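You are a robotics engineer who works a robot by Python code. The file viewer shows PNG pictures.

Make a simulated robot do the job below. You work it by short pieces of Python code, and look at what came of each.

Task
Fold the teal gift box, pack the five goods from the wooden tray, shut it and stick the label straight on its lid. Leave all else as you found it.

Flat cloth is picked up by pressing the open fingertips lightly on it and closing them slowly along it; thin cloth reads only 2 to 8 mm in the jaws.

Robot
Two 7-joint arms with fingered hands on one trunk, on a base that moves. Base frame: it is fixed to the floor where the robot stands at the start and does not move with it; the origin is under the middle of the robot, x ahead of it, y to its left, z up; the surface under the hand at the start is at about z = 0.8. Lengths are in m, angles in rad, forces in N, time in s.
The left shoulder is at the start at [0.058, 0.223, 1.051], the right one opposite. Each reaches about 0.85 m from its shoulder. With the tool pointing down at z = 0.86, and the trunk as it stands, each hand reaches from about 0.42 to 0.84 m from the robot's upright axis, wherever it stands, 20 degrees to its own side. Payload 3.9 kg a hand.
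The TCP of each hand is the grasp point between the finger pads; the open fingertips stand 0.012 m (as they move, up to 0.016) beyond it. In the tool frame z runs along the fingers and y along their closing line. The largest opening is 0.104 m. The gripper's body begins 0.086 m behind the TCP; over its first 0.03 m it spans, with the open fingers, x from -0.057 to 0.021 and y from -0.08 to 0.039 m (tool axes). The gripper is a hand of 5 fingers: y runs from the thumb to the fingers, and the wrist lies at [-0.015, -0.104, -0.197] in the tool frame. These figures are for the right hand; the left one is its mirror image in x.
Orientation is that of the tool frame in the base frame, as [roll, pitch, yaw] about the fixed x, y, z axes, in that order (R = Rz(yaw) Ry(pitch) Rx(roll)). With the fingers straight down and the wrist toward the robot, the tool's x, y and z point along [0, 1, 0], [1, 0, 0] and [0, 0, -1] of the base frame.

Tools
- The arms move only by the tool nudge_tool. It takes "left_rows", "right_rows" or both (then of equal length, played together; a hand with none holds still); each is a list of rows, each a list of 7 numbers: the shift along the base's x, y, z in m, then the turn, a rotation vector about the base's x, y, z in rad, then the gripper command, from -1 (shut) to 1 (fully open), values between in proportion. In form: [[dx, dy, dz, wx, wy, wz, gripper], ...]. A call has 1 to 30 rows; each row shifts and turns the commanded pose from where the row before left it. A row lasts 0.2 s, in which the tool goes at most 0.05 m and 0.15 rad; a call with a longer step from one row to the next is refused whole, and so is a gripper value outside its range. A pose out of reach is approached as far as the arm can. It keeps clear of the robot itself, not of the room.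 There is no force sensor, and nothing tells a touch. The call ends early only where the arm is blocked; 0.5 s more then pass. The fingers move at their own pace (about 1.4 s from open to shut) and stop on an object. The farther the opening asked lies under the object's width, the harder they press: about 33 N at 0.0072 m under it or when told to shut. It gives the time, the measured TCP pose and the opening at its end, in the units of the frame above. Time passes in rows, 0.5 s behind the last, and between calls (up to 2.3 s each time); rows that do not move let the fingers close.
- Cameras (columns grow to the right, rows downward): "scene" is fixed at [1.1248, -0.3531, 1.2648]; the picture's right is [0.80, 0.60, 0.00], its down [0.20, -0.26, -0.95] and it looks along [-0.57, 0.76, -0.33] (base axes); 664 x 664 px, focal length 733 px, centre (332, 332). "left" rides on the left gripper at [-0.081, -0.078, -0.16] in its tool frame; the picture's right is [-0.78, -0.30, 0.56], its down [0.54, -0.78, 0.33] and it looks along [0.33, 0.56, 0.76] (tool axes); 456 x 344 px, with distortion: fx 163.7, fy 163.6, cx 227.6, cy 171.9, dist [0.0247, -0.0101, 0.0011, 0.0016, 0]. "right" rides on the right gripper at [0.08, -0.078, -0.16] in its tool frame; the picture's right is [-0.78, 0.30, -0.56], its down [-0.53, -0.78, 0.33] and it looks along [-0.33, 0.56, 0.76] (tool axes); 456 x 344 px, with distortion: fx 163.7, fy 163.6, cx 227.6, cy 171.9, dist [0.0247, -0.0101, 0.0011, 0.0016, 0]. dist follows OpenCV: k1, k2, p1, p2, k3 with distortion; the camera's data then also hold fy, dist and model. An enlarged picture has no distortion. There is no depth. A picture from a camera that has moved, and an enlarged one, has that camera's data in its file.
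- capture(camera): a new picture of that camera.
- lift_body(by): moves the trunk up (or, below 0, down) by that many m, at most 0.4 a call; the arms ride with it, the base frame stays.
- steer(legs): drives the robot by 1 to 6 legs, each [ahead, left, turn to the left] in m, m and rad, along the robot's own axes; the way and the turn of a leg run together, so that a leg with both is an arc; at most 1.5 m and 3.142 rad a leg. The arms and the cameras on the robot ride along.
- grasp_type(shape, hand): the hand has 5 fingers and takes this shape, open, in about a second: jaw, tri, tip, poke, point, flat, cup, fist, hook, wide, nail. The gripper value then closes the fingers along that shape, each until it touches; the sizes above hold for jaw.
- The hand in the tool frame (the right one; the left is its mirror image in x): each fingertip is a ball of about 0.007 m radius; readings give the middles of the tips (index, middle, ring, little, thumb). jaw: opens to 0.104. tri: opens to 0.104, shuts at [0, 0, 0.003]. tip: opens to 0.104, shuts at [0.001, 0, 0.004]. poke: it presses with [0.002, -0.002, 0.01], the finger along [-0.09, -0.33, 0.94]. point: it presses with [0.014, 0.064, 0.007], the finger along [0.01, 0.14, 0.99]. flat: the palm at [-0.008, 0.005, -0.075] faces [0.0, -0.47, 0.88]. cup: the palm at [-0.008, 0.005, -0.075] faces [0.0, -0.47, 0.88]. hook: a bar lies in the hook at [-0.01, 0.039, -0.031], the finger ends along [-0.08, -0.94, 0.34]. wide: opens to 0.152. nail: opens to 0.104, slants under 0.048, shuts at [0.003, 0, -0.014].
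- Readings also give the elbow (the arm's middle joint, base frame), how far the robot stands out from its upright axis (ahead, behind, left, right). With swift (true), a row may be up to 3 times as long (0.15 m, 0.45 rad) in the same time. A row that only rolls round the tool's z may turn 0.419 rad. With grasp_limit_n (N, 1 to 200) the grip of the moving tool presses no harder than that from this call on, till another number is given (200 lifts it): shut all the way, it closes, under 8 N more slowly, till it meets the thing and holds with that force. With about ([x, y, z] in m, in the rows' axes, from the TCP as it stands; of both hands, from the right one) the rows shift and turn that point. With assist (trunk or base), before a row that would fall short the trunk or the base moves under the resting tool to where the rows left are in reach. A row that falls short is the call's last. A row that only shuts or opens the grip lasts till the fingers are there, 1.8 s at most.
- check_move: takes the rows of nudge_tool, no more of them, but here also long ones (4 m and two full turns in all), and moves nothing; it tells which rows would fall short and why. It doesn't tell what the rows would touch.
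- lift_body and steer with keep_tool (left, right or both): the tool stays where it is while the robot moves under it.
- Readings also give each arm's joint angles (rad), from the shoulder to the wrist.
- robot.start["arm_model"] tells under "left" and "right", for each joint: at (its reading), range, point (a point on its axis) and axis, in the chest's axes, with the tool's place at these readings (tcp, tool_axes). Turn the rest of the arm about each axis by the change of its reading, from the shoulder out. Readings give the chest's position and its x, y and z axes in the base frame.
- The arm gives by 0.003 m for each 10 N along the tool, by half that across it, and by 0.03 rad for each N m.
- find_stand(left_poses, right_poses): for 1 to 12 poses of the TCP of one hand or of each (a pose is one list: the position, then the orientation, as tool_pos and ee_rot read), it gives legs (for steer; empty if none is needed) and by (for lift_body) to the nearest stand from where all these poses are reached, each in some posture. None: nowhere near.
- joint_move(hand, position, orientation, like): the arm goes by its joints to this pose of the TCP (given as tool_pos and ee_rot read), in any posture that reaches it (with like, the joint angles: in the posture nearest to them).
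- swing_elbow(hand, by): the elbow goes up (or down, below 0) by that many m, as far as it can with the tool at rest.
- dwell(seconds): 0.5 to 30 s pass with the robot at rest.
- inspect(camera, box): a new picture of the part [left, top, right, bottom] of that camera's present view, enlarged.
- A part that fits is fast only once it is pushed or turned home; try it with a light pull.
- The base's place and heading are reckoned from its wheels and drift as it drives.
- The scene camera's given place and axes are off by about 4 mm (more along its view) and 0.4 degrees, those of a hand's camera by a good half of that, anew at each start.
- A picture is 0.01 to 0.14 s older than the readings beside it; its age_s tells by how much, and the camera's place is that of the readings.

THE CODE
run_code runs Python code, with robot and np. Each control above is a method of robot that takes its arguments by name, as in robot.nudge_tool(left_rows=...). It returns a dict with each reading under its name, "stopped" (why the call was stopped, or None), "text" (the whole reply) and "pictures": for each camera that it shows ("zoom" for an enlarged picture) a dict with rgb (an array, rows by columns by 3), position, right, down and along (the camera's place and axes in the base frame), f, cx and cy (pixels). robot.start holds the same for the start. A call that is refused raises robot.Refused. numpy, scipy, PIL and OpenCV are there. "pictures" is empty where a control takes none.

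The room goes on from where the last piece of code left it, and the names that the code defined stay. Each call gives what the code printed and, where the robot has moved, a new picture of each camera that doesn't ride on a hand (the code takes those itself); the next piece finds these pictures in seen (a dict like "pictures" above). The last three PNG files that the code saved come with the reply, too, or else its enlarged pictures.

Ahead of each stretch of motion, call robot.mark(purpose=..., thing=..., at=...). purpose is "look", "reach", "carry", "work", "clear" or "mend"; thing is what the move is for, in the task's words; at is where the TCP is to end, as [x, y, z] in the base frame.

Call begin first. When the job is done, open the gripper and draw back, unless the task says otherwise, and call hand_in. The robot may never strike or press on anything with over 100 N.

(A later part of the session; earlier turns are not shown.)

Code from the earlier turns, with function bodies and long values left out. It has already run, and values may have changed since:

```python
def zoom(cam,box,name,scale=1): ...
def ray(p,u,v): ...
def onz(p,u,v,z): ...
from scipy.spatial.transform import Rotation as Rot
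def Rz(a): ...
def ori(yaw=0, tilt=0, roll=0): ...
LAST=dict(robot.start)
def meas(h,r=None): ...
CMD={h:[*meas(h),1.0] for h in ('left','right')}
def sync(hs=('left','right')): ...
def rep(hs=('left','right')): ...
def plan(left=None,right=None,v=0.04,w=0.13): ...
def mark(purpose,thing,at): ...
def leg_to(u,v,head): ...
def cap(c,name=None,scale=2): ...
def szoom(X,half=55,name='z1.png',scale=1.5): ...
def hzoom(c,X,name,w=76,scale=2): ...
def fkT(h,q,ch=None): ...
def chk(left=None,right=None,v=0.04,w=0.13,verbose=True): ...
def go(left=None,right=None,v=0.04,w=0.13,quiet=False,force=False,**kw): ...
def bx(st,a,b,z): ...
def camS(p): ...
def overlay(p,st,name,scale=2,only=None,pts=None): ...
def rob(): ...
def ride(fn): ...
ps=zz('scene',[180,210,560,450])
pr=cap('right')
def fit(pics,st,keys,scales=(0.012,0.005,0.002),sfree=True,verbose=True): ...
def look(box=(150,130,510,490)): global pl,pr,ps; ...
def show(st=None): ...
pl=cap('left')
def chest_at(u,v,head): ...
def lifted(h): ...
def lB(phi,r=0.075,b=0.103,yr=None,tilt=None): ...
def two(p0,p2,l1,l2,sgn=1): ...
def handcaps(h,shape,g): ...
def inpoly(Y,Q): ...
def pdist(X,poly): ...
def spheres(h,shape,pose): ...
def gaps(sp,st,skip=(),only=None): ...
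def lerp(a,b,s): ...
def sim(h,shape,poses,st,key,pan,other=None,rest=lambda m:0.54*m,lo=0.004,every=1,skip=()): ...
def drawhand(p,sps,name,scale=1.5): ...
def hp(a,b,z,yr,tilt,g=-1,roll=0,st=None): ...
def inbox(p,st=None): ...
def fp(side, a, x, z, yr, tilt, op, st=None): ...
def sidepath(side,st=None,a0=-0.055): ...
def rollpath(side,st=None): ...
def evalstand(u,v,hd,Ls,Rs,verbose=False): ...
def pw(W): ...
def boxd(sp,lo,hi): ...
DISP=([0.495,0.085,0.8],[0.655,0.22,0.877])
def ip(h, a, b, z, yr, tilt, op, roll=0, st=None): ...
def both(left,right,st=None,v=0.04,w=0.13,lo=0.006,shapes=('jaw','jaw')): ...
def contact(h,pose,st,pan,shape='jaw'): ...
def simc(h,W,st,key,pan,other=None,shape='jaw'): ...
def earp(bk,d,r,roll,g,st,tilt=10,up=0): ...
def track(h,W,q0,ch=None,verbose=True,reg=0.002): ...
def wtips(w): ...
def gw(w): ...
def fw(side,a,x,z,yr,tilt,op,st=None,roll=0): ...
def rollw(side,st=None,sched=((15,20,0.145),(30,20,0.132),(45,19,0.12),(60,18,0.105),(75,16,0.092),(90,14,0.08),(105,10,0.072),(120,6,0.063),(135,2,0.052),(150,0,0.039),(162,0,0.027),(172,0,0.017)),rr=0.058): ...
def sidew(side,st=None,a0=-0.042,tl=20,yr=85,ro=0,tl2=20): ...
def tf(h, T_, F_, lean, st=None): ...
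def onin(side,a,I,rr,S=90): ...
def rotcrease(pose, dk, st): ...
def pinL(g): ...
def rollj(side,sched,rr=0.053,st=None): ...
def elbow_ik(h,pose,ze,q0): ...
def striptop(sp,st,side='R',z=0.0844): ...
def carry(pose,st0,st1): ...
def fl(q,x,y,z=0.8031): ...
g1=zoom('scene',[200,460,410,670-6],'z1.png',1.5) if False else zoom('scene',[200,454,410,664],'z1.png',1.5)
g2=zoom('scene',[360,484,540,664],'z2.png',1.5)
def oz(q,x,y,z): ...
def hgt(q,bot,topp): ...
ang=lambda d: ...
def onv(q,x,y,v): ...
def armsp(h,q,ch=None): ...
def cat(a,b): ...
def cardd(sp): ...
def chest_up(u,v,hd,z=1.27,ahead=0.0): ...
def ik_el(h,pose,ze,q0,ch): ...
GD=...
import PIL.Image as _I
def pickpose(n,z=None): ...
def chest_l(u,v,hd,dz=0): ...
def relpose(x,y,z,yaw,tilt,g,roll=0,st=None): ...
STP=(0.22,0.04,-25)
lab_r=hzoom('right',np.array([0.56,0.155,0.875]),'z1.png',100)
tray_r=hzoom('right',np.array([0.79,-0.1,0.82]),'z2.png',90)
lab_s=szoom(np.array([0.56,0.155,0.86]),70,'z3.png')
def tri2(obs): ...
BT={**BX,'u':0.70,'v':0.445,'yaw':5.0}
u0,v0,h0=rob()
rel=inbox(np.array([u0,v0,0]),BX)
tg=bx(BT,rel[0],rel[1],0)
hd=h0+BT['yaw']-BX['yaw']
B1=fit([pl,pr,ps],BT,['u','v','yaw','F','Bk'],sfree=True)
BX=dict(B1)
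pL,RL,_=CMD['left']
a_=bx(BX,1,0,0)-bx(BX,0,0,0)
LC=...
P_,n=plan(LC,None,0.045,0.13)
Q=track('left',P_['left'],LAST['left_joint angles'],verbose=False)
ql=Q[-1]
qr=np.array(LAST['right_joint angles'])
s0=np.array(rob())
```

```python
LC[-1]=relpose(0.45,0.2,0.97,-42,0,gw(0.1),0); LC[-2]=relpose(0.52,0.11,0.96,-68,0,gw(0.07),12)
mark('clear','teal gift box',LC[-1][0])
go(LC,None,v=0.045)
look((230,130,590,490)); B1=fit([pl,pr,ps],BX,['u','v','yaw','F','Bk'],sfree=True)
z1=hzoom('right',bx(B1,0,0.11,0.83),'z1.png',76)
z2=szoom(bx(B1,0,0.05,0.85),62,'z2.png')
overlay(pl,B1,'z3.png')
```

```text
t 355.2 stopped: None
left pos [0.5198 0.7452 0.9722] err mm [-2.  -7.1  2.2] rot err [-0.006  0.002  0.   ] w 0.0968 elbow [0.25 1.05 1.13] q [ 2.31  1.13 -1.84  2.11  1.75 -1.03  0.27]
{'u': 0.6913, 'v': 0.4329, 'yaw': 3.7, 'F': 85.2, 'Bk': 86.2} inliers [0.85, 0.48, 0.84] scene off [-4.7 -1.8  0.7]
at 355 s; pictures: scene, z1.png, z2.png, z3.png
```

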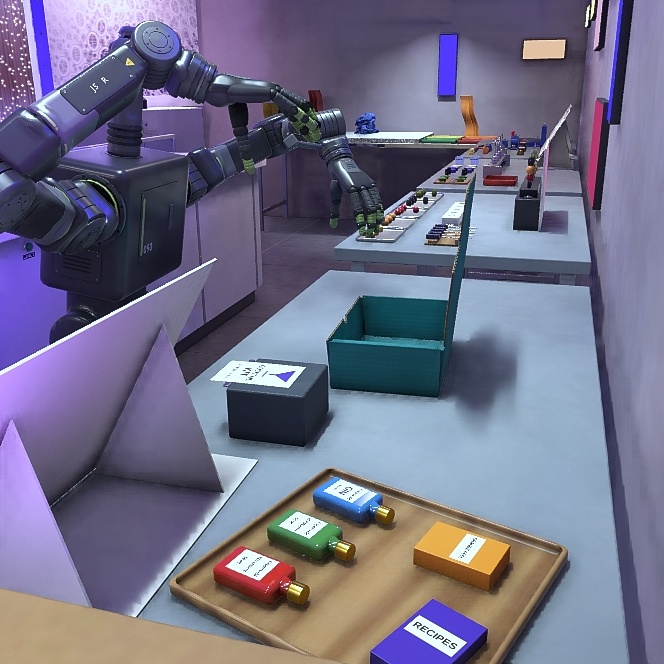

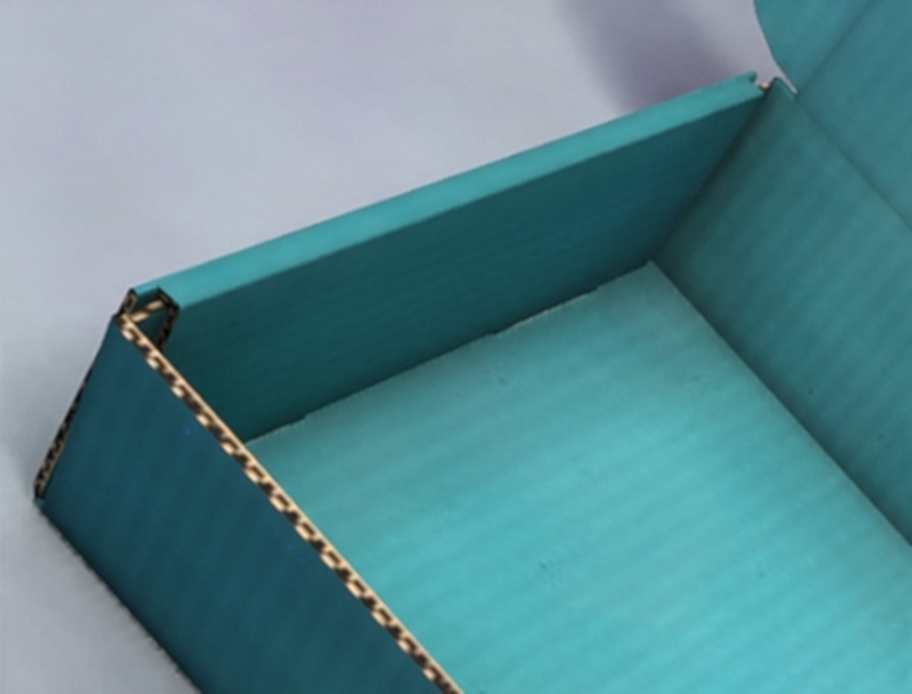

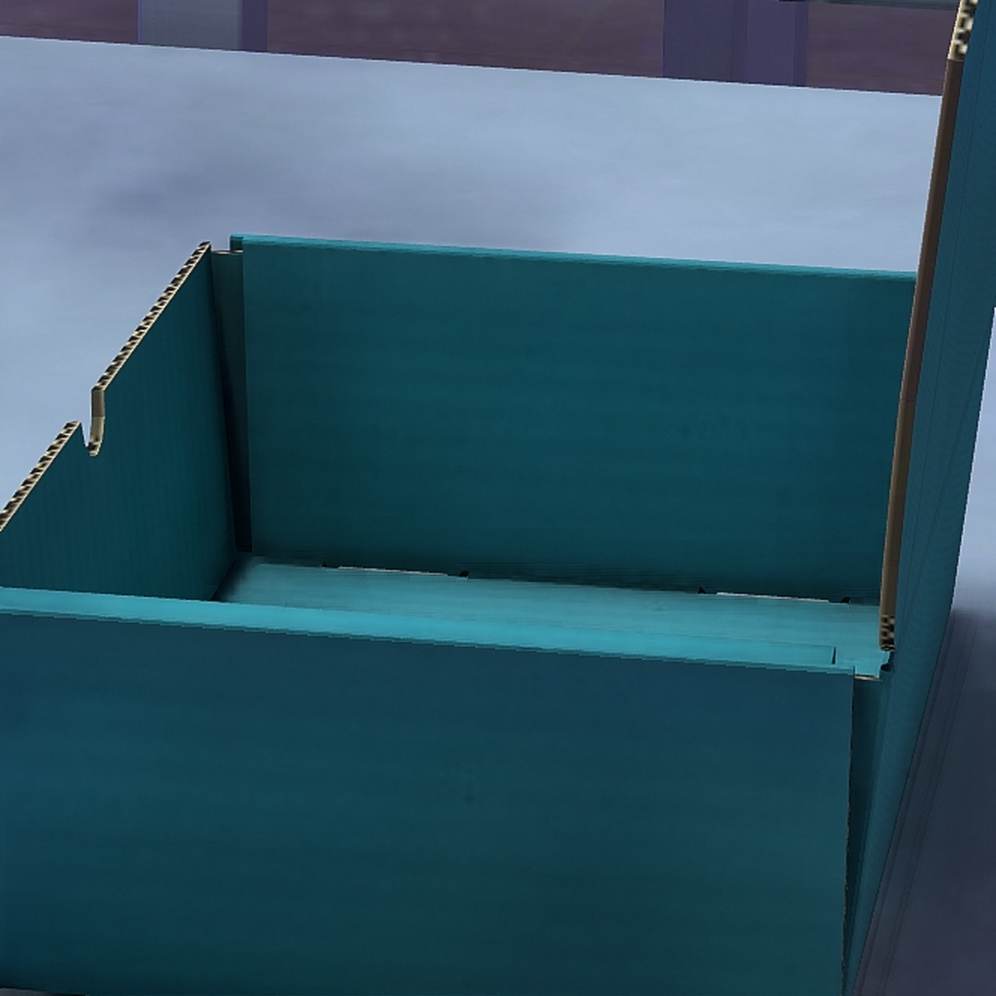

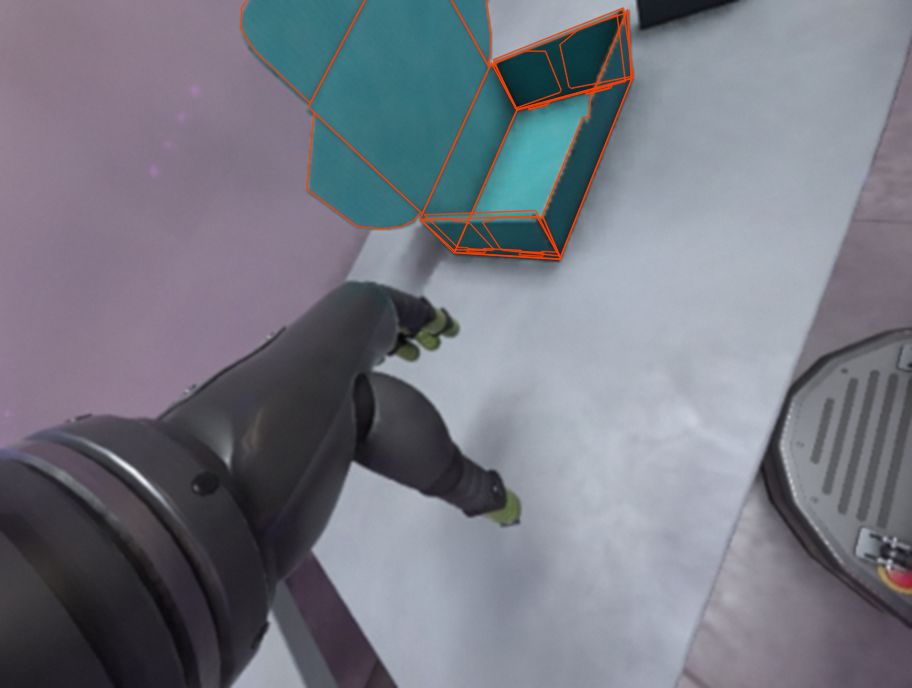

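```python
BX=dict(B1); sync()
ql=np.array(LAST['left_joint angles']); qr=np.array(LAST['right_joint angles']); s0=np.array(rob()); lg=leg_to(*STP); print(lg)
pos=s0[:2].copy(); h=np.radians(s0[2]); M=40
for i in range(M):
    pos+= (Rz(h+lg[2]/M/2)@[lg[0]/M,lg[1]/M,0])[:2]; h+=lg[2]/M
    if i%5==4:
        ch=chest_at(pos[0],pos[1],np.degrees(h)); out=[]
        for hh,q_,sh,g in (('left',ql,'wide',gw(0.1)),('right',qr,'jaw',0.8)):
            p,R_,J=fkT(hh,q_,ch); sp=cat(armsp(hh,q_,ch),spheres(hh,sh,(p,R_,g))); G_=min(gaps(sp,BX).items(),key=lambda x:x[1][0]); out+=[p.round(2),cardd(sp),G_[0],round(G_[1][0]*1000)]
        print(pos.round(2),*out)
mark('reach','goods on the wooden tray',relpose(0.45,0.2,0.97,-42,0,0,0,STP)[0])
r=ride(lambda:robot.steer(legs=[lg])); rep()
look((230,130,590,490))
_I.fromarray(pl['rgb']).resize((912,688),_I.LANCZOS).save('z1.png'); _I.fromarray(pr['rgb']).resize((912,688),_I.LANCZOS).save('z2.png')
```

```text
[0.22253408083797213, -0.45474591301124195, -0.5032664625997165]
[0.12 0.47] [0.56 0.66 0.97] (565, 'f0') outL 100 [0.55 0.26 1.16] (200, 'tt') tuck 224
[0.14 0.41] [0.6  0.57 0.97] (484, 'f0') inL 81 [0.56 0.17 1.16] (127, 'tt') tuck 248
[0.16 0.35] [0.63 0.49 0.97] (403, 'f0') lid 79 [0.56 0.09 1.16] (76, 'tt') table 267
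[0.18 0.29] [0.66 0.4  0.97] (324, 'f0') lid 60 [0.57 0.   1.16] (71, 'tt') table 264
[0.2  0.23] [0.68 0.3  0.97] (247, 'palm') dustR 47 [ 0.56 -0.08  1.16] (73, 'tt') table 264
[0.21 0.17] [0.69 0.21 0.97] (180, 'palm') dustR 68 [ 0.55 -0.17  1.16] (79, 'tt') table 266
[0.22 0.1 ] [0.7  0.12 0.97] (114, 'cam') tuck 127 [ 0.54 -0.25  1.16] (88, 'tt') table 270
[0.22 0.04] [0.71 0.02 0.97] (64, 'cam') tuck 128 [ 0.52 -0.33  1.16] (102, 'tt') table 278
(np.float64(0.2241470506323776), np.float64(0.05037518925826832), np.float64(-25.213915935690494)) None []
t 358.0 stopped: None
left pos [0.7117 0.0332 0.9721] err mm [ 0.5 -1.1 -0.1] rot err [ 0.008 -0.001 -0.002] w 0.0968 elbow [0.62 0.43 1.13] q [ 2.31  1.13 -1.84  2.11  1.75 -1.04  0.26]
right pos [ 0.5235 -0.3239  1.1627] err mm [-0.4 -0.7 -0.7] rot err [ 0.001 -0.    -0.001] w 0.0947 elbow [ 0.13 -0.48  1.14] q [ 2.54  1.23 -1.52  2.15  1.65 -1.18  0.65]
at 358 s; pictures: scene, z1.png, z2.png
```

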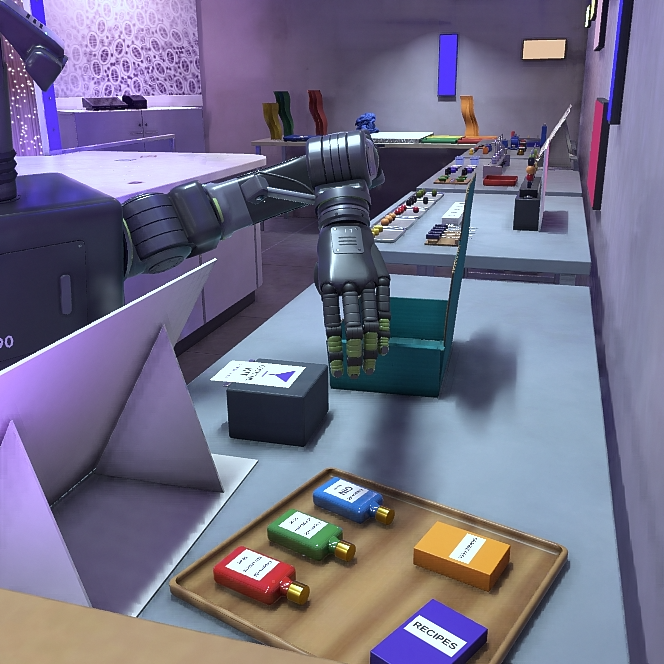

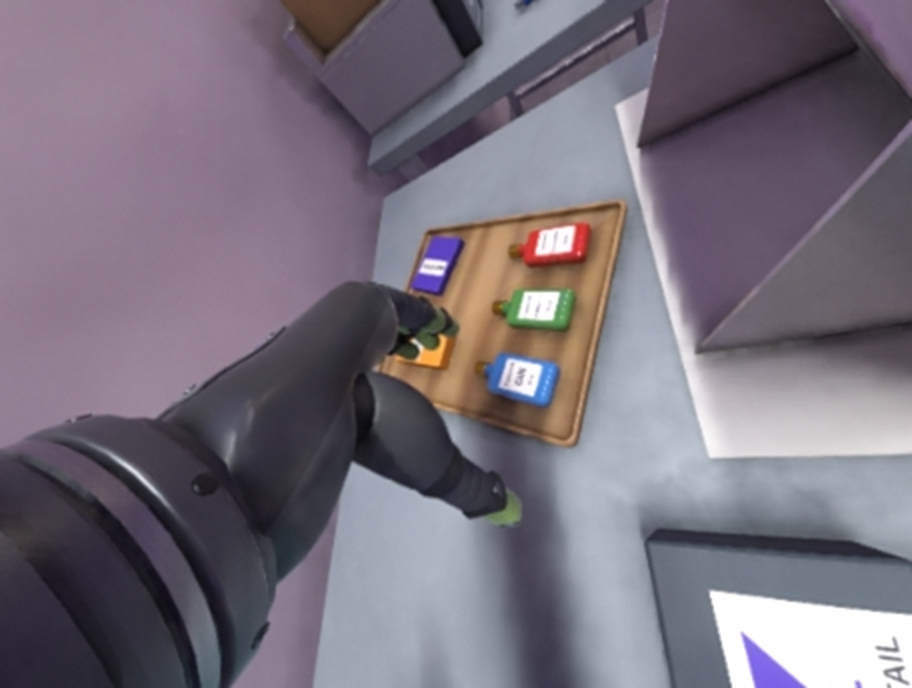

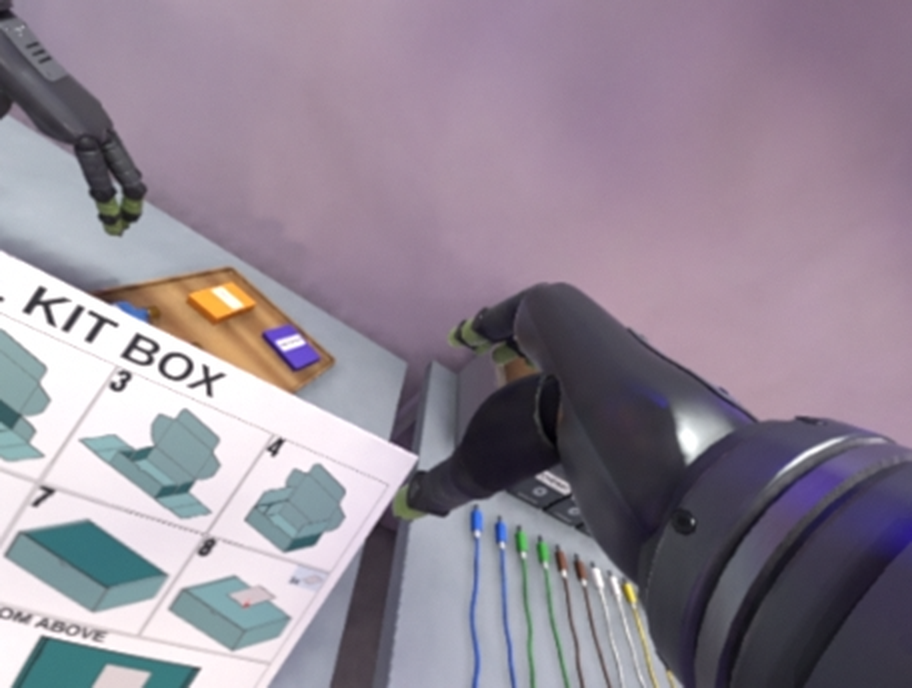

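```python
t1=zoom('left',[195,95,320,189],'z1.png',2)
t2=zoom('left',[195,135,320,229],'z2.png',2)
t3=zoom('right',[80,125,180,200],'z3.png',2)
```

```text
at 358 s; pictures: z1.png, z2.png, z3.png
```

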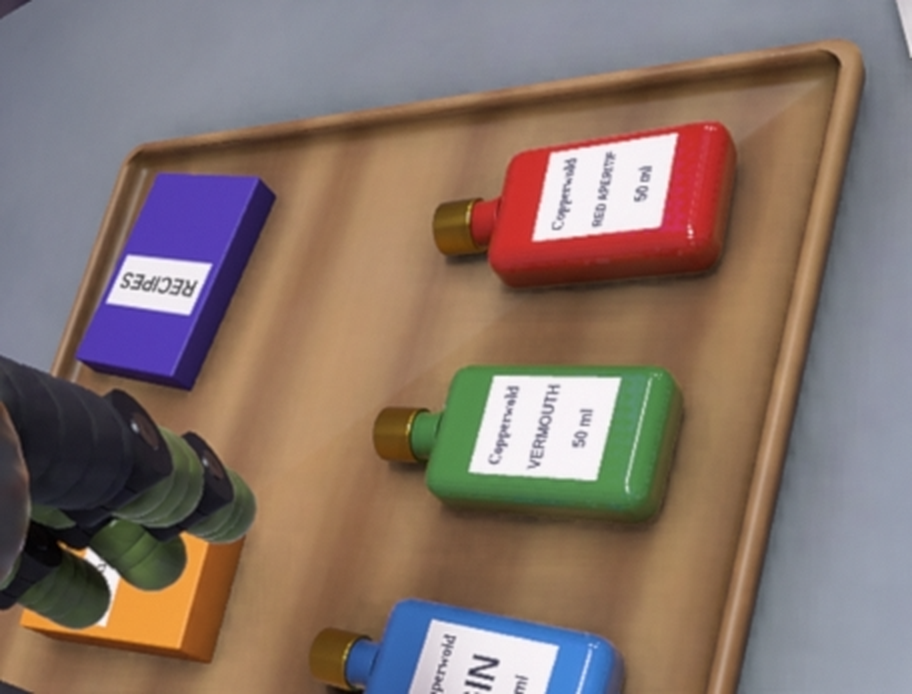

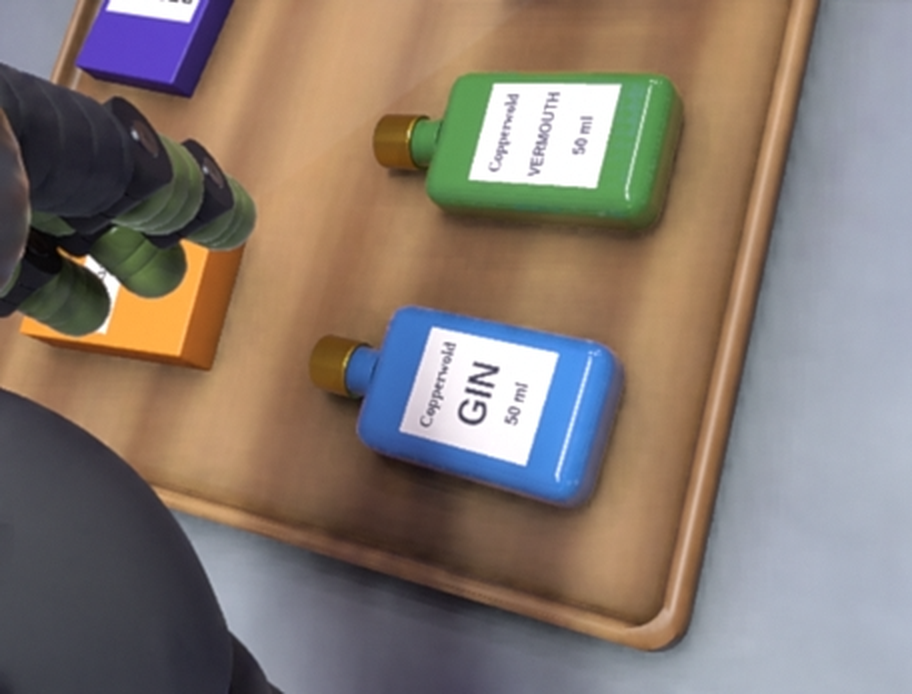

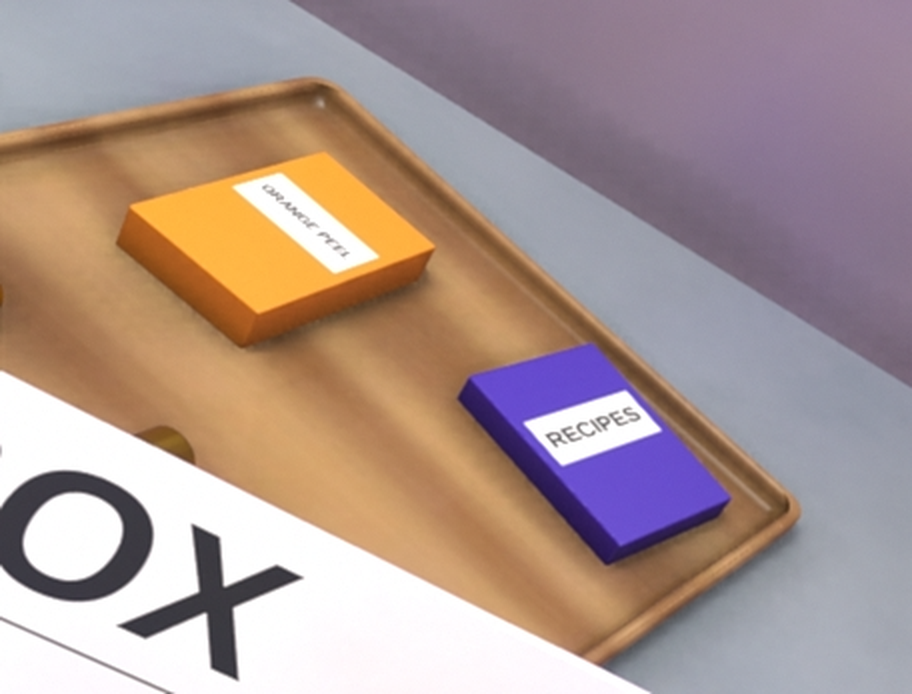

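```python
def onp(p,pts,z,k=2): q=camS(p); return np.array([onz(q,x/k,y/k,z) for x,y in pts])
ZF=0.8052
labs={'red':(t1,((678,132),(550,152),(533,242),(661,227))),'green':(t1,((621,377),(493,376),(469,473),(597,480))),'blue':(t2,((560,352),(432,327),(400,432),(526,467)))}
for n,(p,pts) in labs.items():
    L=onp(p,pts,0.827); ax=L[1]-L[0]+L[2]-L[3]; print(n,L.mean(0).round(4),round(ang(ax),1),[round(np.linalg.norm(L[i]-L[i-1]),4) for i in range(4)],'scene',GD[n])
Pl=onp(t1,((178,372),(77,356),(159,174),(259,177)),0.8185); Pr=onp(t3,((470,377),(594,344),(731,496),(617,546)),0.8185)
print('purple L',Pl.mean(0).round(4),round(ang(Pl[1]-Pl[0]+Pl[2]-Pl[3]),1),'R',Pr.mean(0).round(4),round(ang(Pr[1]-Pr[0]+Pr[2]-Pr[3]),1),GD['purple'])
for a,b in zip(((178,372),(77,356),(159,174),(259,177)),((470,377),(594,344),(731,496),(617,546))): X,e=tri2([(t1,*a,2),(t3,*b,2)]); print(X.round(4),round(e*1000,1))
Or=onp(t3,((131,205),(327,152),(435,246),(256,314)),0.8245); print('orange R',Or.mean(0).round(4),Or[:2].round(4),round(ang(Or[1]-Or[0]+Or[2]-Or[3]),1),GD['orange'])
print('orange L',onp(t1,((181,647),(21,624)),0.8245).round(4))
for a,b in (((181,647),(131,205)),((21,624),(327,152))): X,e=tri2([(t1,*a,2),(t3,*b,2)]); print(X.round(4),round(e*1000,1))
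print('rim',onp(t2,((650,643),(350,560),(170,505)),0.812).round(3), onp(t3,((320,84),(792,512)),0.812).round(3))
```

```text
red [ 0.6838 -0.1759  0.827 ] -15.2 [np.float64(0.0326), np.float64(0.0404), np.float64(0.0329), np.float64(0.0398)] scene (0.6886, -0.1848, -14.8)
green [ 0.7088 -0.1     0.827 ] -17.9 [np.float64(0.0319), np.float64(0.0401), np.float64(0.0322), np.float64(0.0398)] scene (0.713, -0.1086, -17.7)
blue [ 0.7336 -0.0242  0.827 ] -20.9 [np.float64(0.0327), np.float64(0.04), np.float64(0.0322), np.float64(0.0396)] scene (0.7377, -0.0321, -19.9)
purple L [ 0.8601 -0.2199  0.8185] -25.4 R [ 0.8653 -0.2211  0.8185] -26.2 (0.866, -0.2244, -25.7)
[ 0.8539 -0.1697  0.8198] 2.6
[ 0.9078 -0.1954  0.8182] 2.0
[ 0.8691 -0.2719  0.8191] 1.8
[ 0.8173 -0.2465  0.8192] 1.0
orange R [ 0.8758 -0.0922  0.8245] [[ 0.8457 -0.0551  0.8245]
 [ 0.922  -0.0777  0.8245]] -16.1 (0.8753, -0.0943, -15.3)
orange L [[ 0.8398 -0.0542  0.8245]
 [ 0.9156 -0.076   0.8245]]
[ 0.8423 -0.0553  0.8247] 2.3
[ 0.9197 -0.0776  0.8235] 2.2
rim [[ 0.697  0.043  0.812]
 [ 0.783  0.016  0.812]
 [ 0.851 -0.007  0.812]] [[ 0.972 -0.05   0.812]
 [ 0.889 -0.297  0.812]]
at 358 s; pictures: none, as the robot has not moved
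```

```python
from scipy.interpolate import CubicSpline, PchipInterpolator
from scipy.spatial.transform import Slerp
GD={'blue':(0.7345,-0.025,-20.5),'green':(0.71,-0.101,-17.9),'red':(0.685,-0.177,-15.1),'orange':(0.872,-0.0915,-15.7),'purple':(0.862,-0.2205,-25.6)}
WID={'blue':0.041,'green':0.041,'red':0.041,'orange':0.0795,'purple':0.057}
def pickpose(n,dz=0,op=None):
    u,v,y=GD[n]; op=op or WID[n]+0.018
    if n in('blue','green','red'): return (np.array([u-0.002*np.cos(np.radians(y)),v-0.002*np.sin(np.radians(y)),ZF+0.0175+dz]),ori(y-90,0,0),gw(op))
    R_=ori(y,0,0); return (np.array([u,v,ZF+(0.0145 if n=='orange' else 0.0125)+dz])-R_[:,0]*0.006,R_,gw(op))
def flow(start,wps,v=0.045,w=0.135,v0=0.014,v1=0.010,acc=0.012):
    W=[tuple(start)]+[tuple(x[:3]) for x in wps]; Pp=np.array([x[0] for x in W]); Rs=Rot.from_matrix(np.array([x[1] for x in W])); Gs=np.array([x[2] for x in W],float)
    t=np.r_[0,np.cumsum(np.maximum(np.linalg.norm(np.diff(Pp,axis=0),axis=1),1e-3))]
    sp=PchipInterpolator(t,Pp); sl=Slerp(t,Rs); T_=np.linspace(0,t[-1],600); X=sp(T_); Rm=sl(T_)
    ds=np.maximum(np.linalg.norm(np.diff(X,axis=0),axis=1),(Rm[1:]*Rm[:-1].inv()).magnitude()*v/w); S=np.r_[0,np.cumsum(ds)]
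    vel=np.minimum(v,np.minimum(np.sqrt(v0**2+2*acc*S),np.sqrt(v1**2+2*acc*(S[-1]-S)))); tt=np.r_[0,np.cumsum(ds/(0.5*(vel[1:]+vel[:-1])))]
    n=int(np.ceil(tt[-1])); Tq=np.clip(np.interp(np.arange(1,n+1)/n*tt[-1],tt,T_),0,t[-1])
    return [(sp(x),sl(x).as_matrix(),float(np.interp(x,t,Gs)),1) for x in Tq]
def up(w_,dz,g=None,d=(0,0)): return (w_[0]+[d[0],d[1],dz],w_[1],w_[2] if g is None else g)
ZB=0.8031
def placepose(n,st=None):
    a,b,z={'orange':(-0.047,0.0,ZB+0.0145),'blue':(0.017,0.062,ZB+0.0175),'green':(0.017,0.001,ZB+0.0175),'red':(0.017,-0.060,ZB+0.0175),'purple':(0.012,0.002,ZB+0.022+0.0125)}[n]
    return hp(a,b,z+0.001,-90,0,-1,0,st)
def ypose(u,v,z,yaw,g): return (np.array([u,v,z]),ori(yaw,0,0),g)
def carrypath(n):
    P0=pickpose(n); P1=placepose(n); y0=GD[n][2]-(90 if WID[n]<0.05 else 0); y1=BX['yaw']-90
    m=np.array([0.70,0.17]); s=0.6
    return [up(P0,0.045,-1),ypose(*(0.45*P0[0][:2]+0.55*m),0.925,y0+(y1-y0)*0.35,-1),ypose(*(0.6*m+0.4*P1[0][:2]),0.945,y0+(y1-y0)*0.8,-1),up(P1,0.925-P1[0][2],-1,(0,-0.012)),up(P1,0.06,-1),P1]
def backpath(n_prev,n):
    P1=placepose(n_prev); g0=gw(WID[n_prev]+0.008); P0=pickpose(n); y0=GD[n][2]-(90 if WID[n]<0.05 else 0); y1=BX['yaw']-90; m=np.array([0.70,0.17])
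    return [up(P1,0.06,g0),up(P1,0.925-P1[0][2],g0,(0,-0.012)),ypose(*(0.6*m+0.4*P1[0][:2]),0.945,y1+(y0-y1)*0.2,P0[2]),ypose(*(0.45*P0[0][:2]+0.55*m),0.92,y1+(y0-y1)*0.7,P0[2]),up(P0,0.045),P0]
def audit(h,path,q0,shape='wide',st=None,pr_=True,name=''):
    st=st or BX; Q=track(h,path,q0,verbose=False); best={}
    for q_,w_ in zip(Q,path):
        sp=cat(armsp(h,q_),spheres(h,shape,w_)); c=cardd(sp); dd=boxd(sp,*DISP)
        for k,v_ in [('card',c),('disp',dd)]+[(k,(round(x[0]*1000),str(x[1]))) for k,x in gaps(sp,st).items() if k not in('table','base')]:
            if k not in best or v_[0]<best[k][0]: best[k]=v_
    err=max(np.linalg.norm(fkT(h,q_)[0]-w_[0]) for q_,w_ in zip(Q,path))
    if pr_: print(name,len(path),'rows err %.3f'%err,'dq %.2f'%np.abs(np.diff(np.r_[[q0],Q],axis=0)).max(),Q[-1].round(2),'elb',fkT(h,Q[-1])[2][3].round(2),{k:v_ for k,v_ in best.items() if v_[0]<(50 if k in('card','disp') else 15)})
    return Q[-1]
q=np.array(LAST['left_joint angles']); cur=tuple(CMD['left']); prev=None
for n in ('orange','blue','green','red','purple'):
    P0=pickpose(n); path=flow(cur,[up(P0,0.05),P0] if prev is None else backpath(prev,n)); q=audit('left',path,q,name='to '+n)
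    path=flow((P0[0],P0[1],gw(WID[n])),[(a,b,gw(WID[n])) for a,b,c in carrypath(n)]); q=audit('left',path,q,name='  carry'); cur=path[-1][:3]; prev=n
```

```text
to orange 11 rows err 0.000 dq 0.16 [ 1.98  0.48 -2.06  1.48  1.15 -0.99  1.39] elb [0.69 0.22 1.12] {}
  carry 19 rows err 0.000 dq 0.24 [ 2.48  2.24 -1.93  1.8   1.85 -1.78 -1.3 ] elb [0.36 0.52 0.92] {}
to blue 16 rows err 0.000 dq 0.15 [ 1.96  0.85 -1.99  1.72  2.22 -0.84 -0.94] elb [0.67 0.34 1.1 ] {}
  carry 18 rows err 0.000 dq 0.14 [ 2.39  2.   -1.97  1.38  1.94 -1.74 -1.54] elb [0.42 0.54 0.98] {'earBL': (9, 'th'), 'dustL': (13, 'wrist'), 'outL': (9, 'thenar'), 'inL': (2, 'thenar')}
to green 19 rows err 0.000 dq 0.14 [ 1.92  0.67 -1.94  1.69  2.1  -0.75 -0.69] elb [0.69 0.28 1.1 ] {'earBL': (13, 'th'), 'outL': (13, 'th'), 'inL': (6, 'th')}
  carry 18 rows err 0.000 dq 0.14 [ 2.32  1.99 -1.99  1.58  1.99 -1.59 -1.39] elb [0.42 0.54 0.99] {'lid': (13, 'wrist'), 'dustL': (14, 'wrist')}
to red 20 rows err 0.000 dq 0.13 [ 1.9   0.46 -1.91  1.6   2.   -0.7  -0.46] elb [0.69 0.21 1.1 ] {'card': (37, 'cam'), 'lid': (14, 'wrist')}
  carry 18 rows err 0.000 dq 0.14 [ 2.25  1.95 -2.01  1.74  2.02 -1.44 -1.25] elb [0.42 0.54 1.  ] {'card': (36, 'cam'), 'lid': (13, 'wrist'), 'earBR': (13, 'f2'), 'inR': (8, 'f2')}
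to purple 20 rows err 0.000 dq 0.23 [ 1.83  0.16 -1.89  1.08  1.22 -0.98  1.11] elb [0.68 0.11 1.08] {'lid': (14, 'wrist'), 'earBR': (13, 'f2'), 'outR': (14, 'f2'), 'inR': (7, 'f2')}
  carry 21 rows err 0.000 dq 0.21 [ 2.26  1.99 -1.9   1.6   2.01 -1.62 -1.37] elb [0.41 0.54 0.99] {}
at 358 s; pictures: none, as the robot has not moved
```

```python
def placepose(n,st=None):
    a,b,z={'orange':(-0.047,0.0,ZB+0.0145),'blue':(0.017,0.060,ZB+0.0175),'green':(0.017,-0.002,ZB+0.0175),'red':(0.017,-0.064,ZB+0.0175),'purple':(0.012,-0.002,ZB+0.022+0.0125)}[n]
    return hp(a,b,z+0.001,-90,0,-1,0,st)
def run(left=None,right=None,**kw): return go(left,right,v=0.049,w=0.148,**kw)
sync(); P0=pickpose('orange')
mark('reach','orange peel box from the wooden tray',P0[0])
run(flow(CMD['left'],[up(P0,0.05,None,(-0.006,0.004)),P0])+[(None,None,-1,1)],grasp_limit_n=15)
z1=hzoom('left',P0[0],'z1.png',130); z2=szoom(P0[0]+[0,0,0.02],80,'z2.png')
print(np.round(LAST['left_fingertips'],4))
```

```text
t 361.7 stopped: None
left pos [ 0.8687 -0.095   0.8176] err mm [-1.7  2.2 -2.1] rot err [ 0.    -0.006 -0.003] w 0.0781 elbow [0.69 0.23 1.12] q [ 1.99  0.47 -2.07  1.5   1.14 -1.    1.41]
[[-0.0051  0.0451  0.0046]
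 [ 0.0107  0.0455  0.0041]
 [ 0.028   0.0451  0.0003]
 [ 0.0428  0.0434 -0.0123]
 [-0.0012 -0.0457  0.0037]]
at 362 s; pictures: scene, z1.png, z2.png
```

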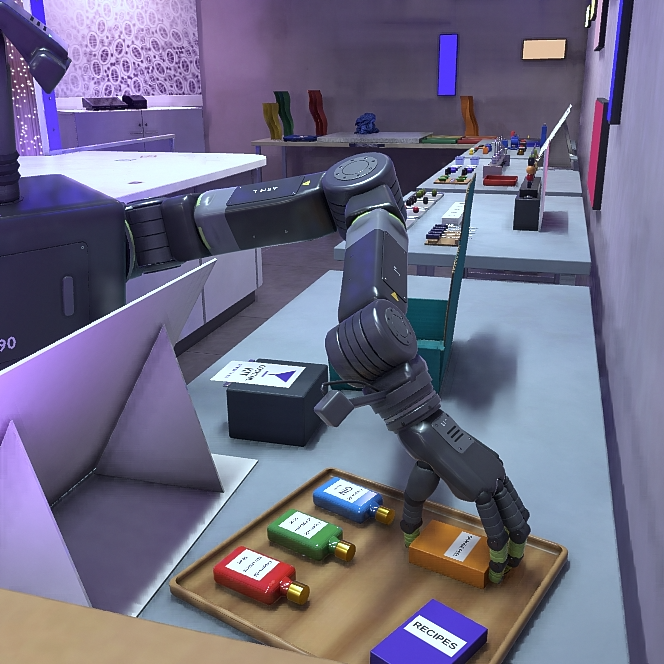

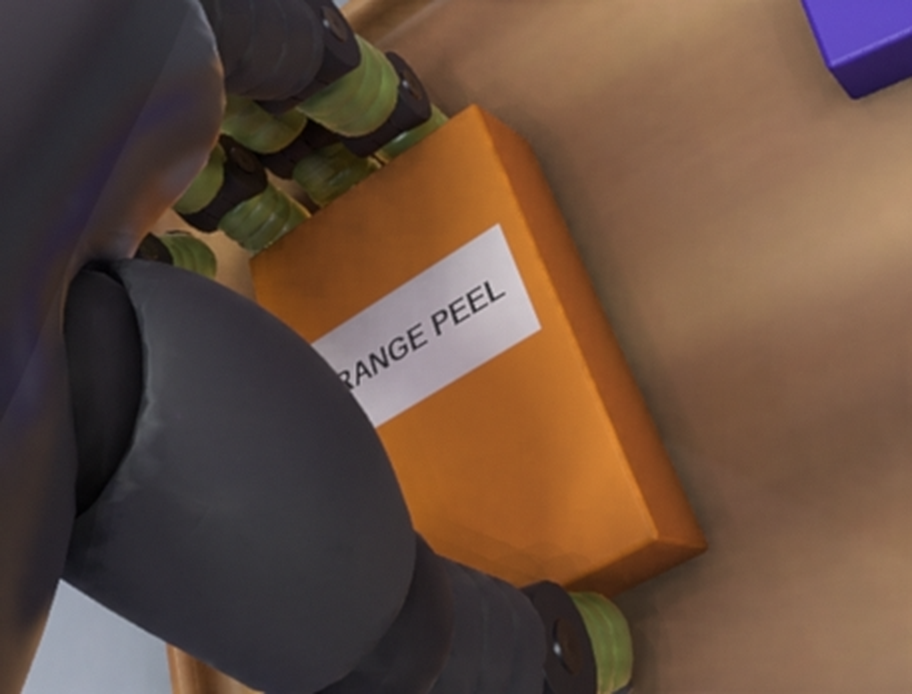

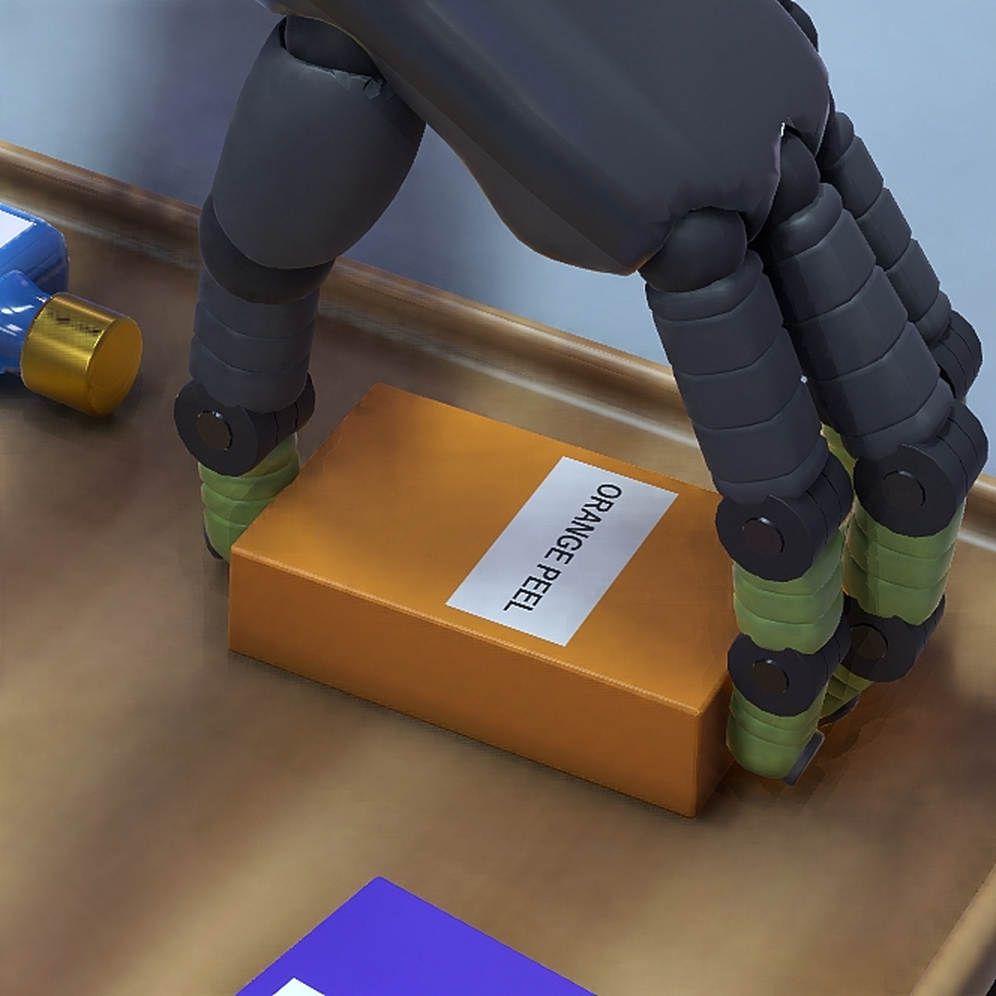

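```python
C=onp(z1,((478,105),(251,260),(657,540)),0.8243); c=(C[1]+C[2])/2; p,R_=meas('left'); OFF=R_.T@(c-p); print('item centre in tool',OFF.round(4),'yaw',round(ang(C[0]-C[2]),1))
ZG=p[2]-ZF; print('TCP above bottom',ZG)
cp_=carrypath('orange')
mark('carry','orange peel box',cp_[-1][0])
run(flow(CMD['left'],cp_[:4],v1=0.016))
look((230,130,590,490)); B1=fit([pl,ps],BX,['u','v','yaw'],sfree=True); B2=fit([pl],B1,['u','v','yaw'],scales=(0.005,0.002)); show(B2)
```

```text
item centre in tool [ 0.0044  0.0002 -0.0067] yaw -16.5
TCP above bottom 0.012399999999999967
t 365.5 stopped: None
left pos [0.6449 0.4171 0.9277] err mm [ 0.5 -0.8  2.7] rot err [-0.005 -0.001 -0.   ] w 0.0738 elbow [0.39 0.55 0.98] q [ 2.27  2.07 -1.57  1.84  2.09 -1.84 -1.07]
{'u': 0.6956, 'v': 0.4402, 'yaw': 3.9} inliers [0.49, 0.6] scene off [-0.4  4.3  0.5]
{'u': 0.6956, 'v': 0.439, 'yaw': 4.4} inliers [0.51] scene off [0. 0. 0.]
at 365 s; pictures: scene, z1.png, z2.png, z3.png
```

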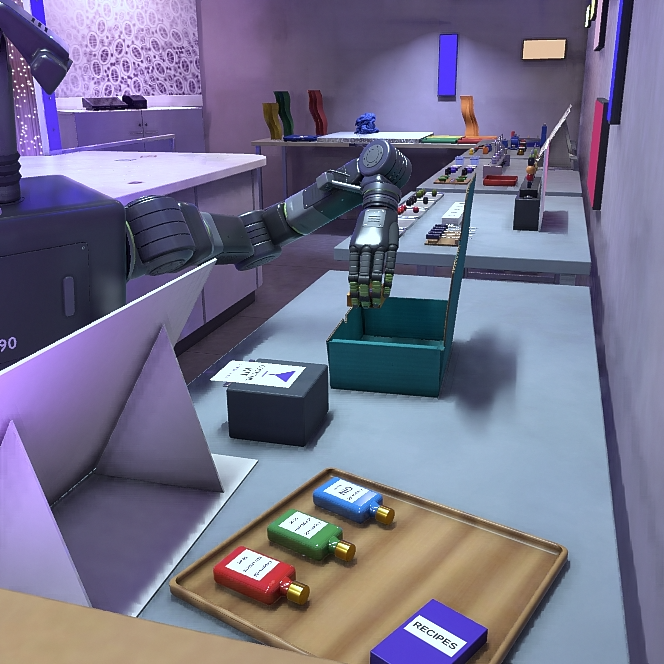

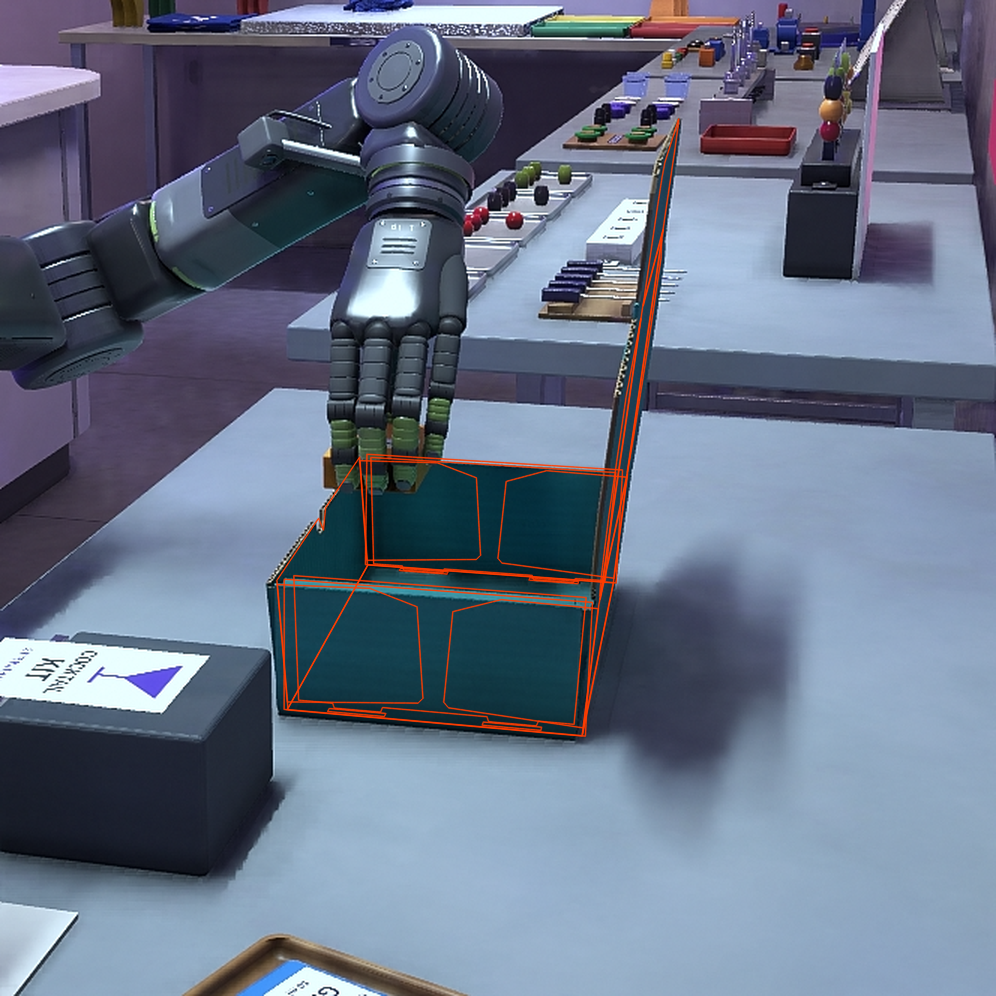

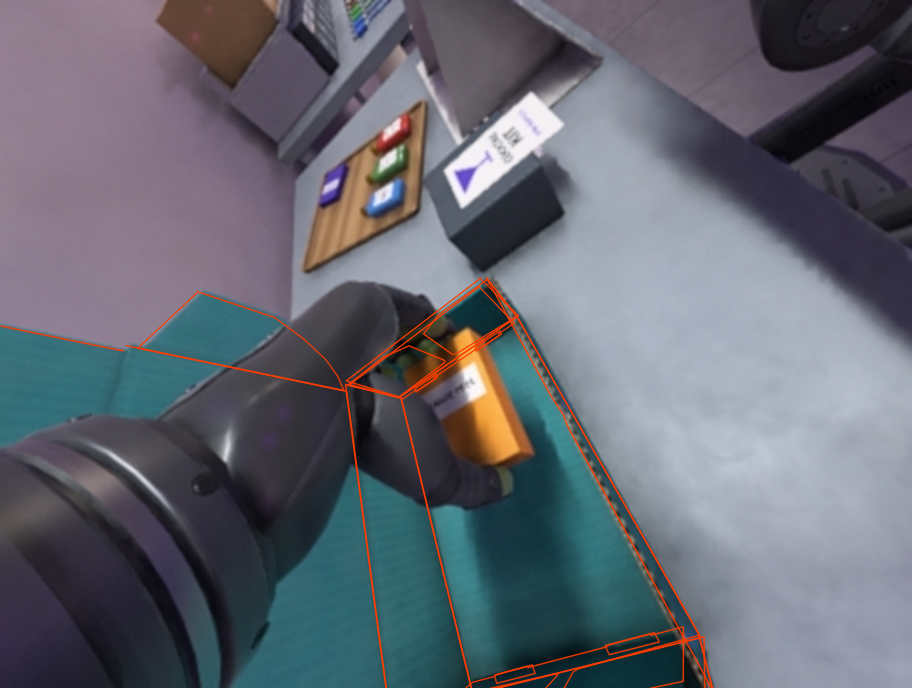

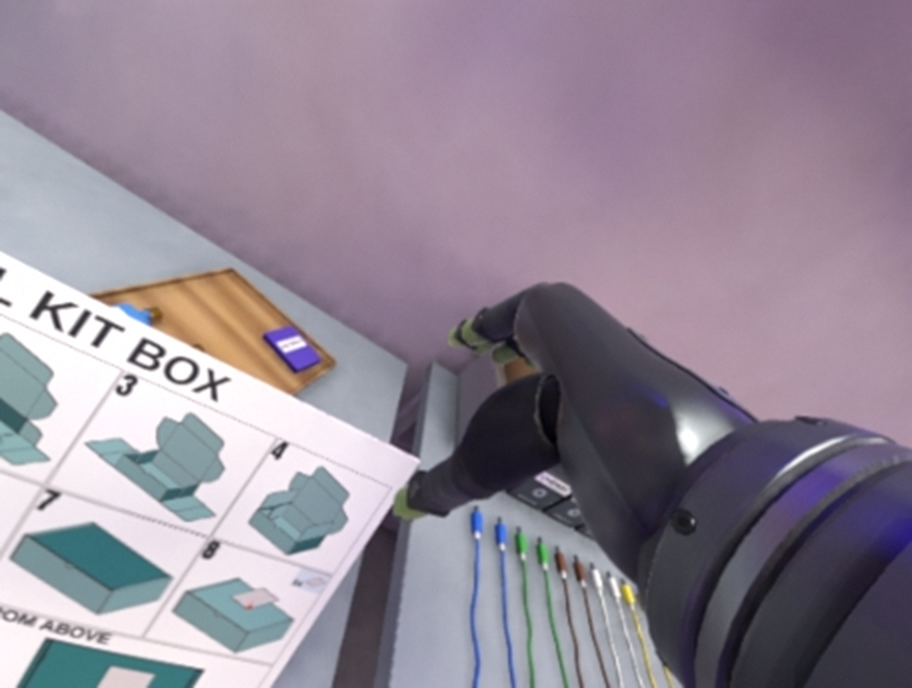

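```python
BX.update(u=0.6955,v=0.4395,yaw=4.2)
z1=hzoom('left',meas('left')[0],'z1.png',130); z2=szoom(meas('left')[0],60,'z2.png'); print(np.round(LAST['left_fingertips'],4))
```

```text
[[-0.007   0.0437  0.0042]
 [ 0.0107  0.0455  0.0041]
 [ 0.0266  0.0454 -0.0001]
 [ 0.0435  0.0422 -0.0118]
 [ 0.     -0.0451  0.0037]]
at 365 s; pictures: z1.png, z2.png
```

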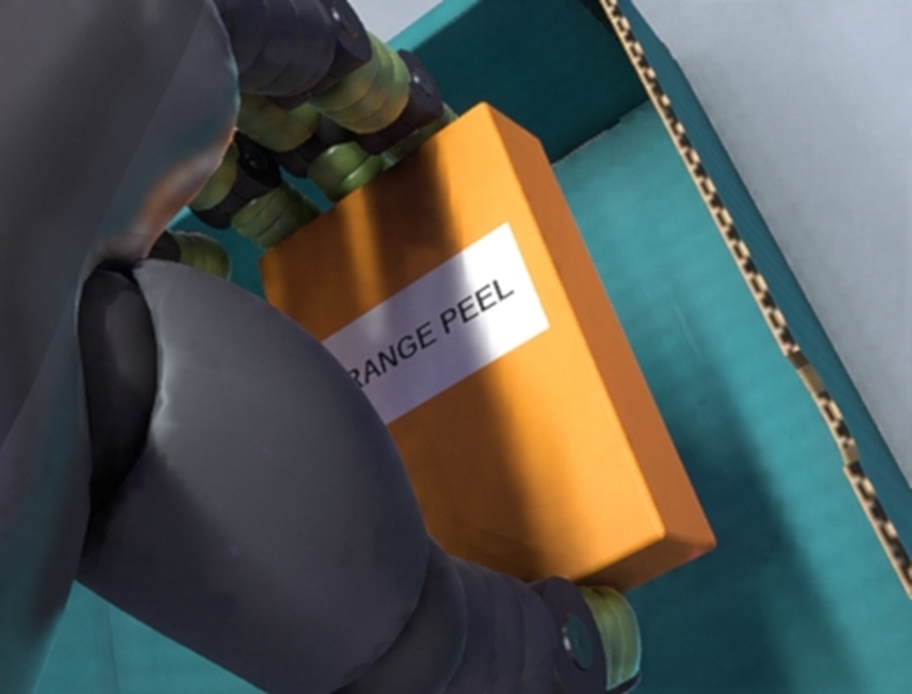

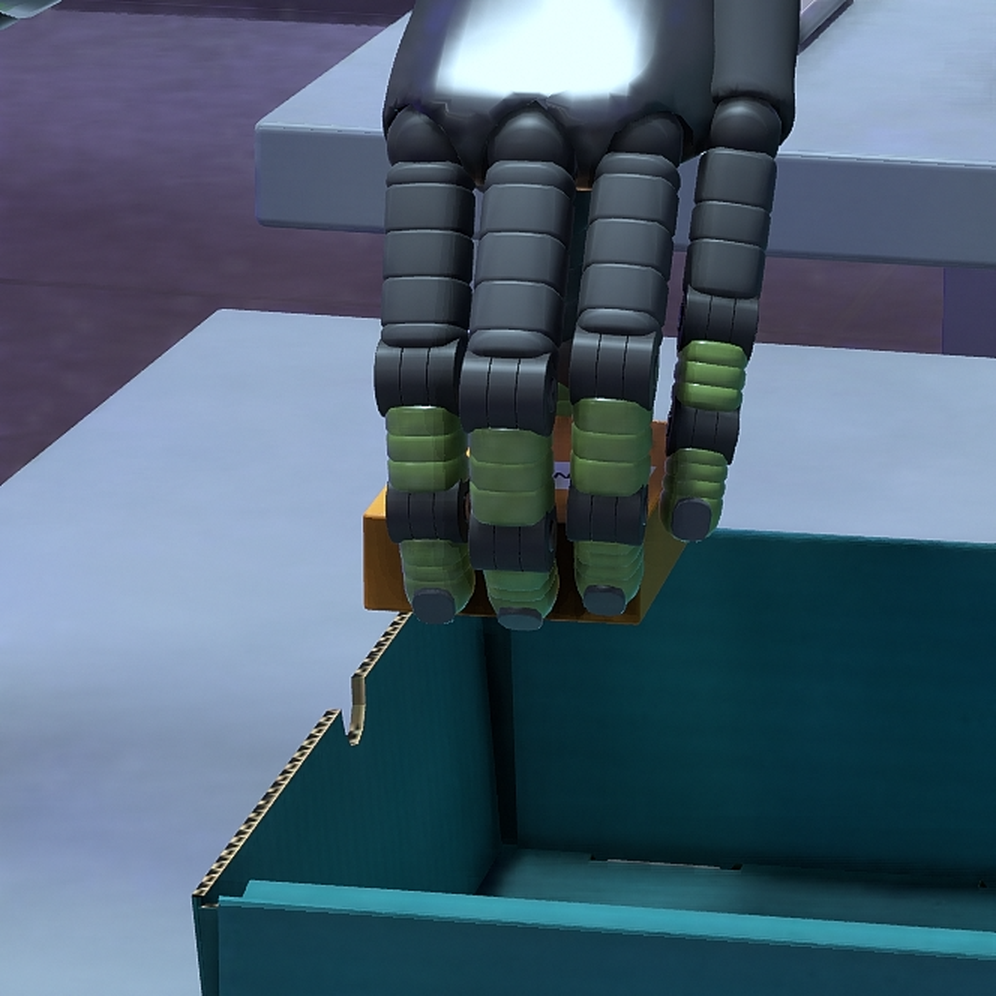

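```python
PLC={'orange':(-0.0455,0.0,ZB+0.0135),'blue':(0.017,0.060,ZB+0.0175),'green':(0.017,-0.002,ZB+0.0175),'red':(0.017,-0.064,ZB+0.0175),'purple':(0.012,-0.002,ZB+0.022+0.0125)}
def placepose(n,st=None): return hp(*PLC[n],-90,0,-1,0,st)
P1=placepose('orange'); mark('carry','orange peel box',P1[0])
run(flow(CMD['left'],[up(P1,0.06),P1],v0=0.02,v1=0.007)+[(None,None,gw(0.089),1)])
pic_o=cap('left'); overlay(pic_o,BX,'z1.png')
P0=pickpose('blue'); mark('reach','blue bottle from the wooden tray',P0[0])
run(flow(CMD['left'],backpath('orange','blue'))+[(None,None,-1,1)])
z2=hzoom('left',P0[0],'z2.png',130)
```

```text
t 368.4 stopped: None
left pos [0.6509 0.4366 0.818 ] err mm [0.8 0.4 1.4] rot err [0.001 0.002 0.003] w 0.088 elbow [0.36 0.55 0.98] q [ 2.19  2.16 -1.85  1.79  1.99 -1.6  -1.35]
t 374.3 stopped: None
left pos [ 0.7335 -0.0214  0.8242] err mm [0.9 2.9 1.5] rot err [-0.     0.003 -0.   ] w 0.0397 elbow [0.67 0.35 1.06] q [ 1.8   0.88 -1.75  1.72  2.06 -0.95 -0.84]
at 374 s; pictures: scene, z1.png, z2.png
```

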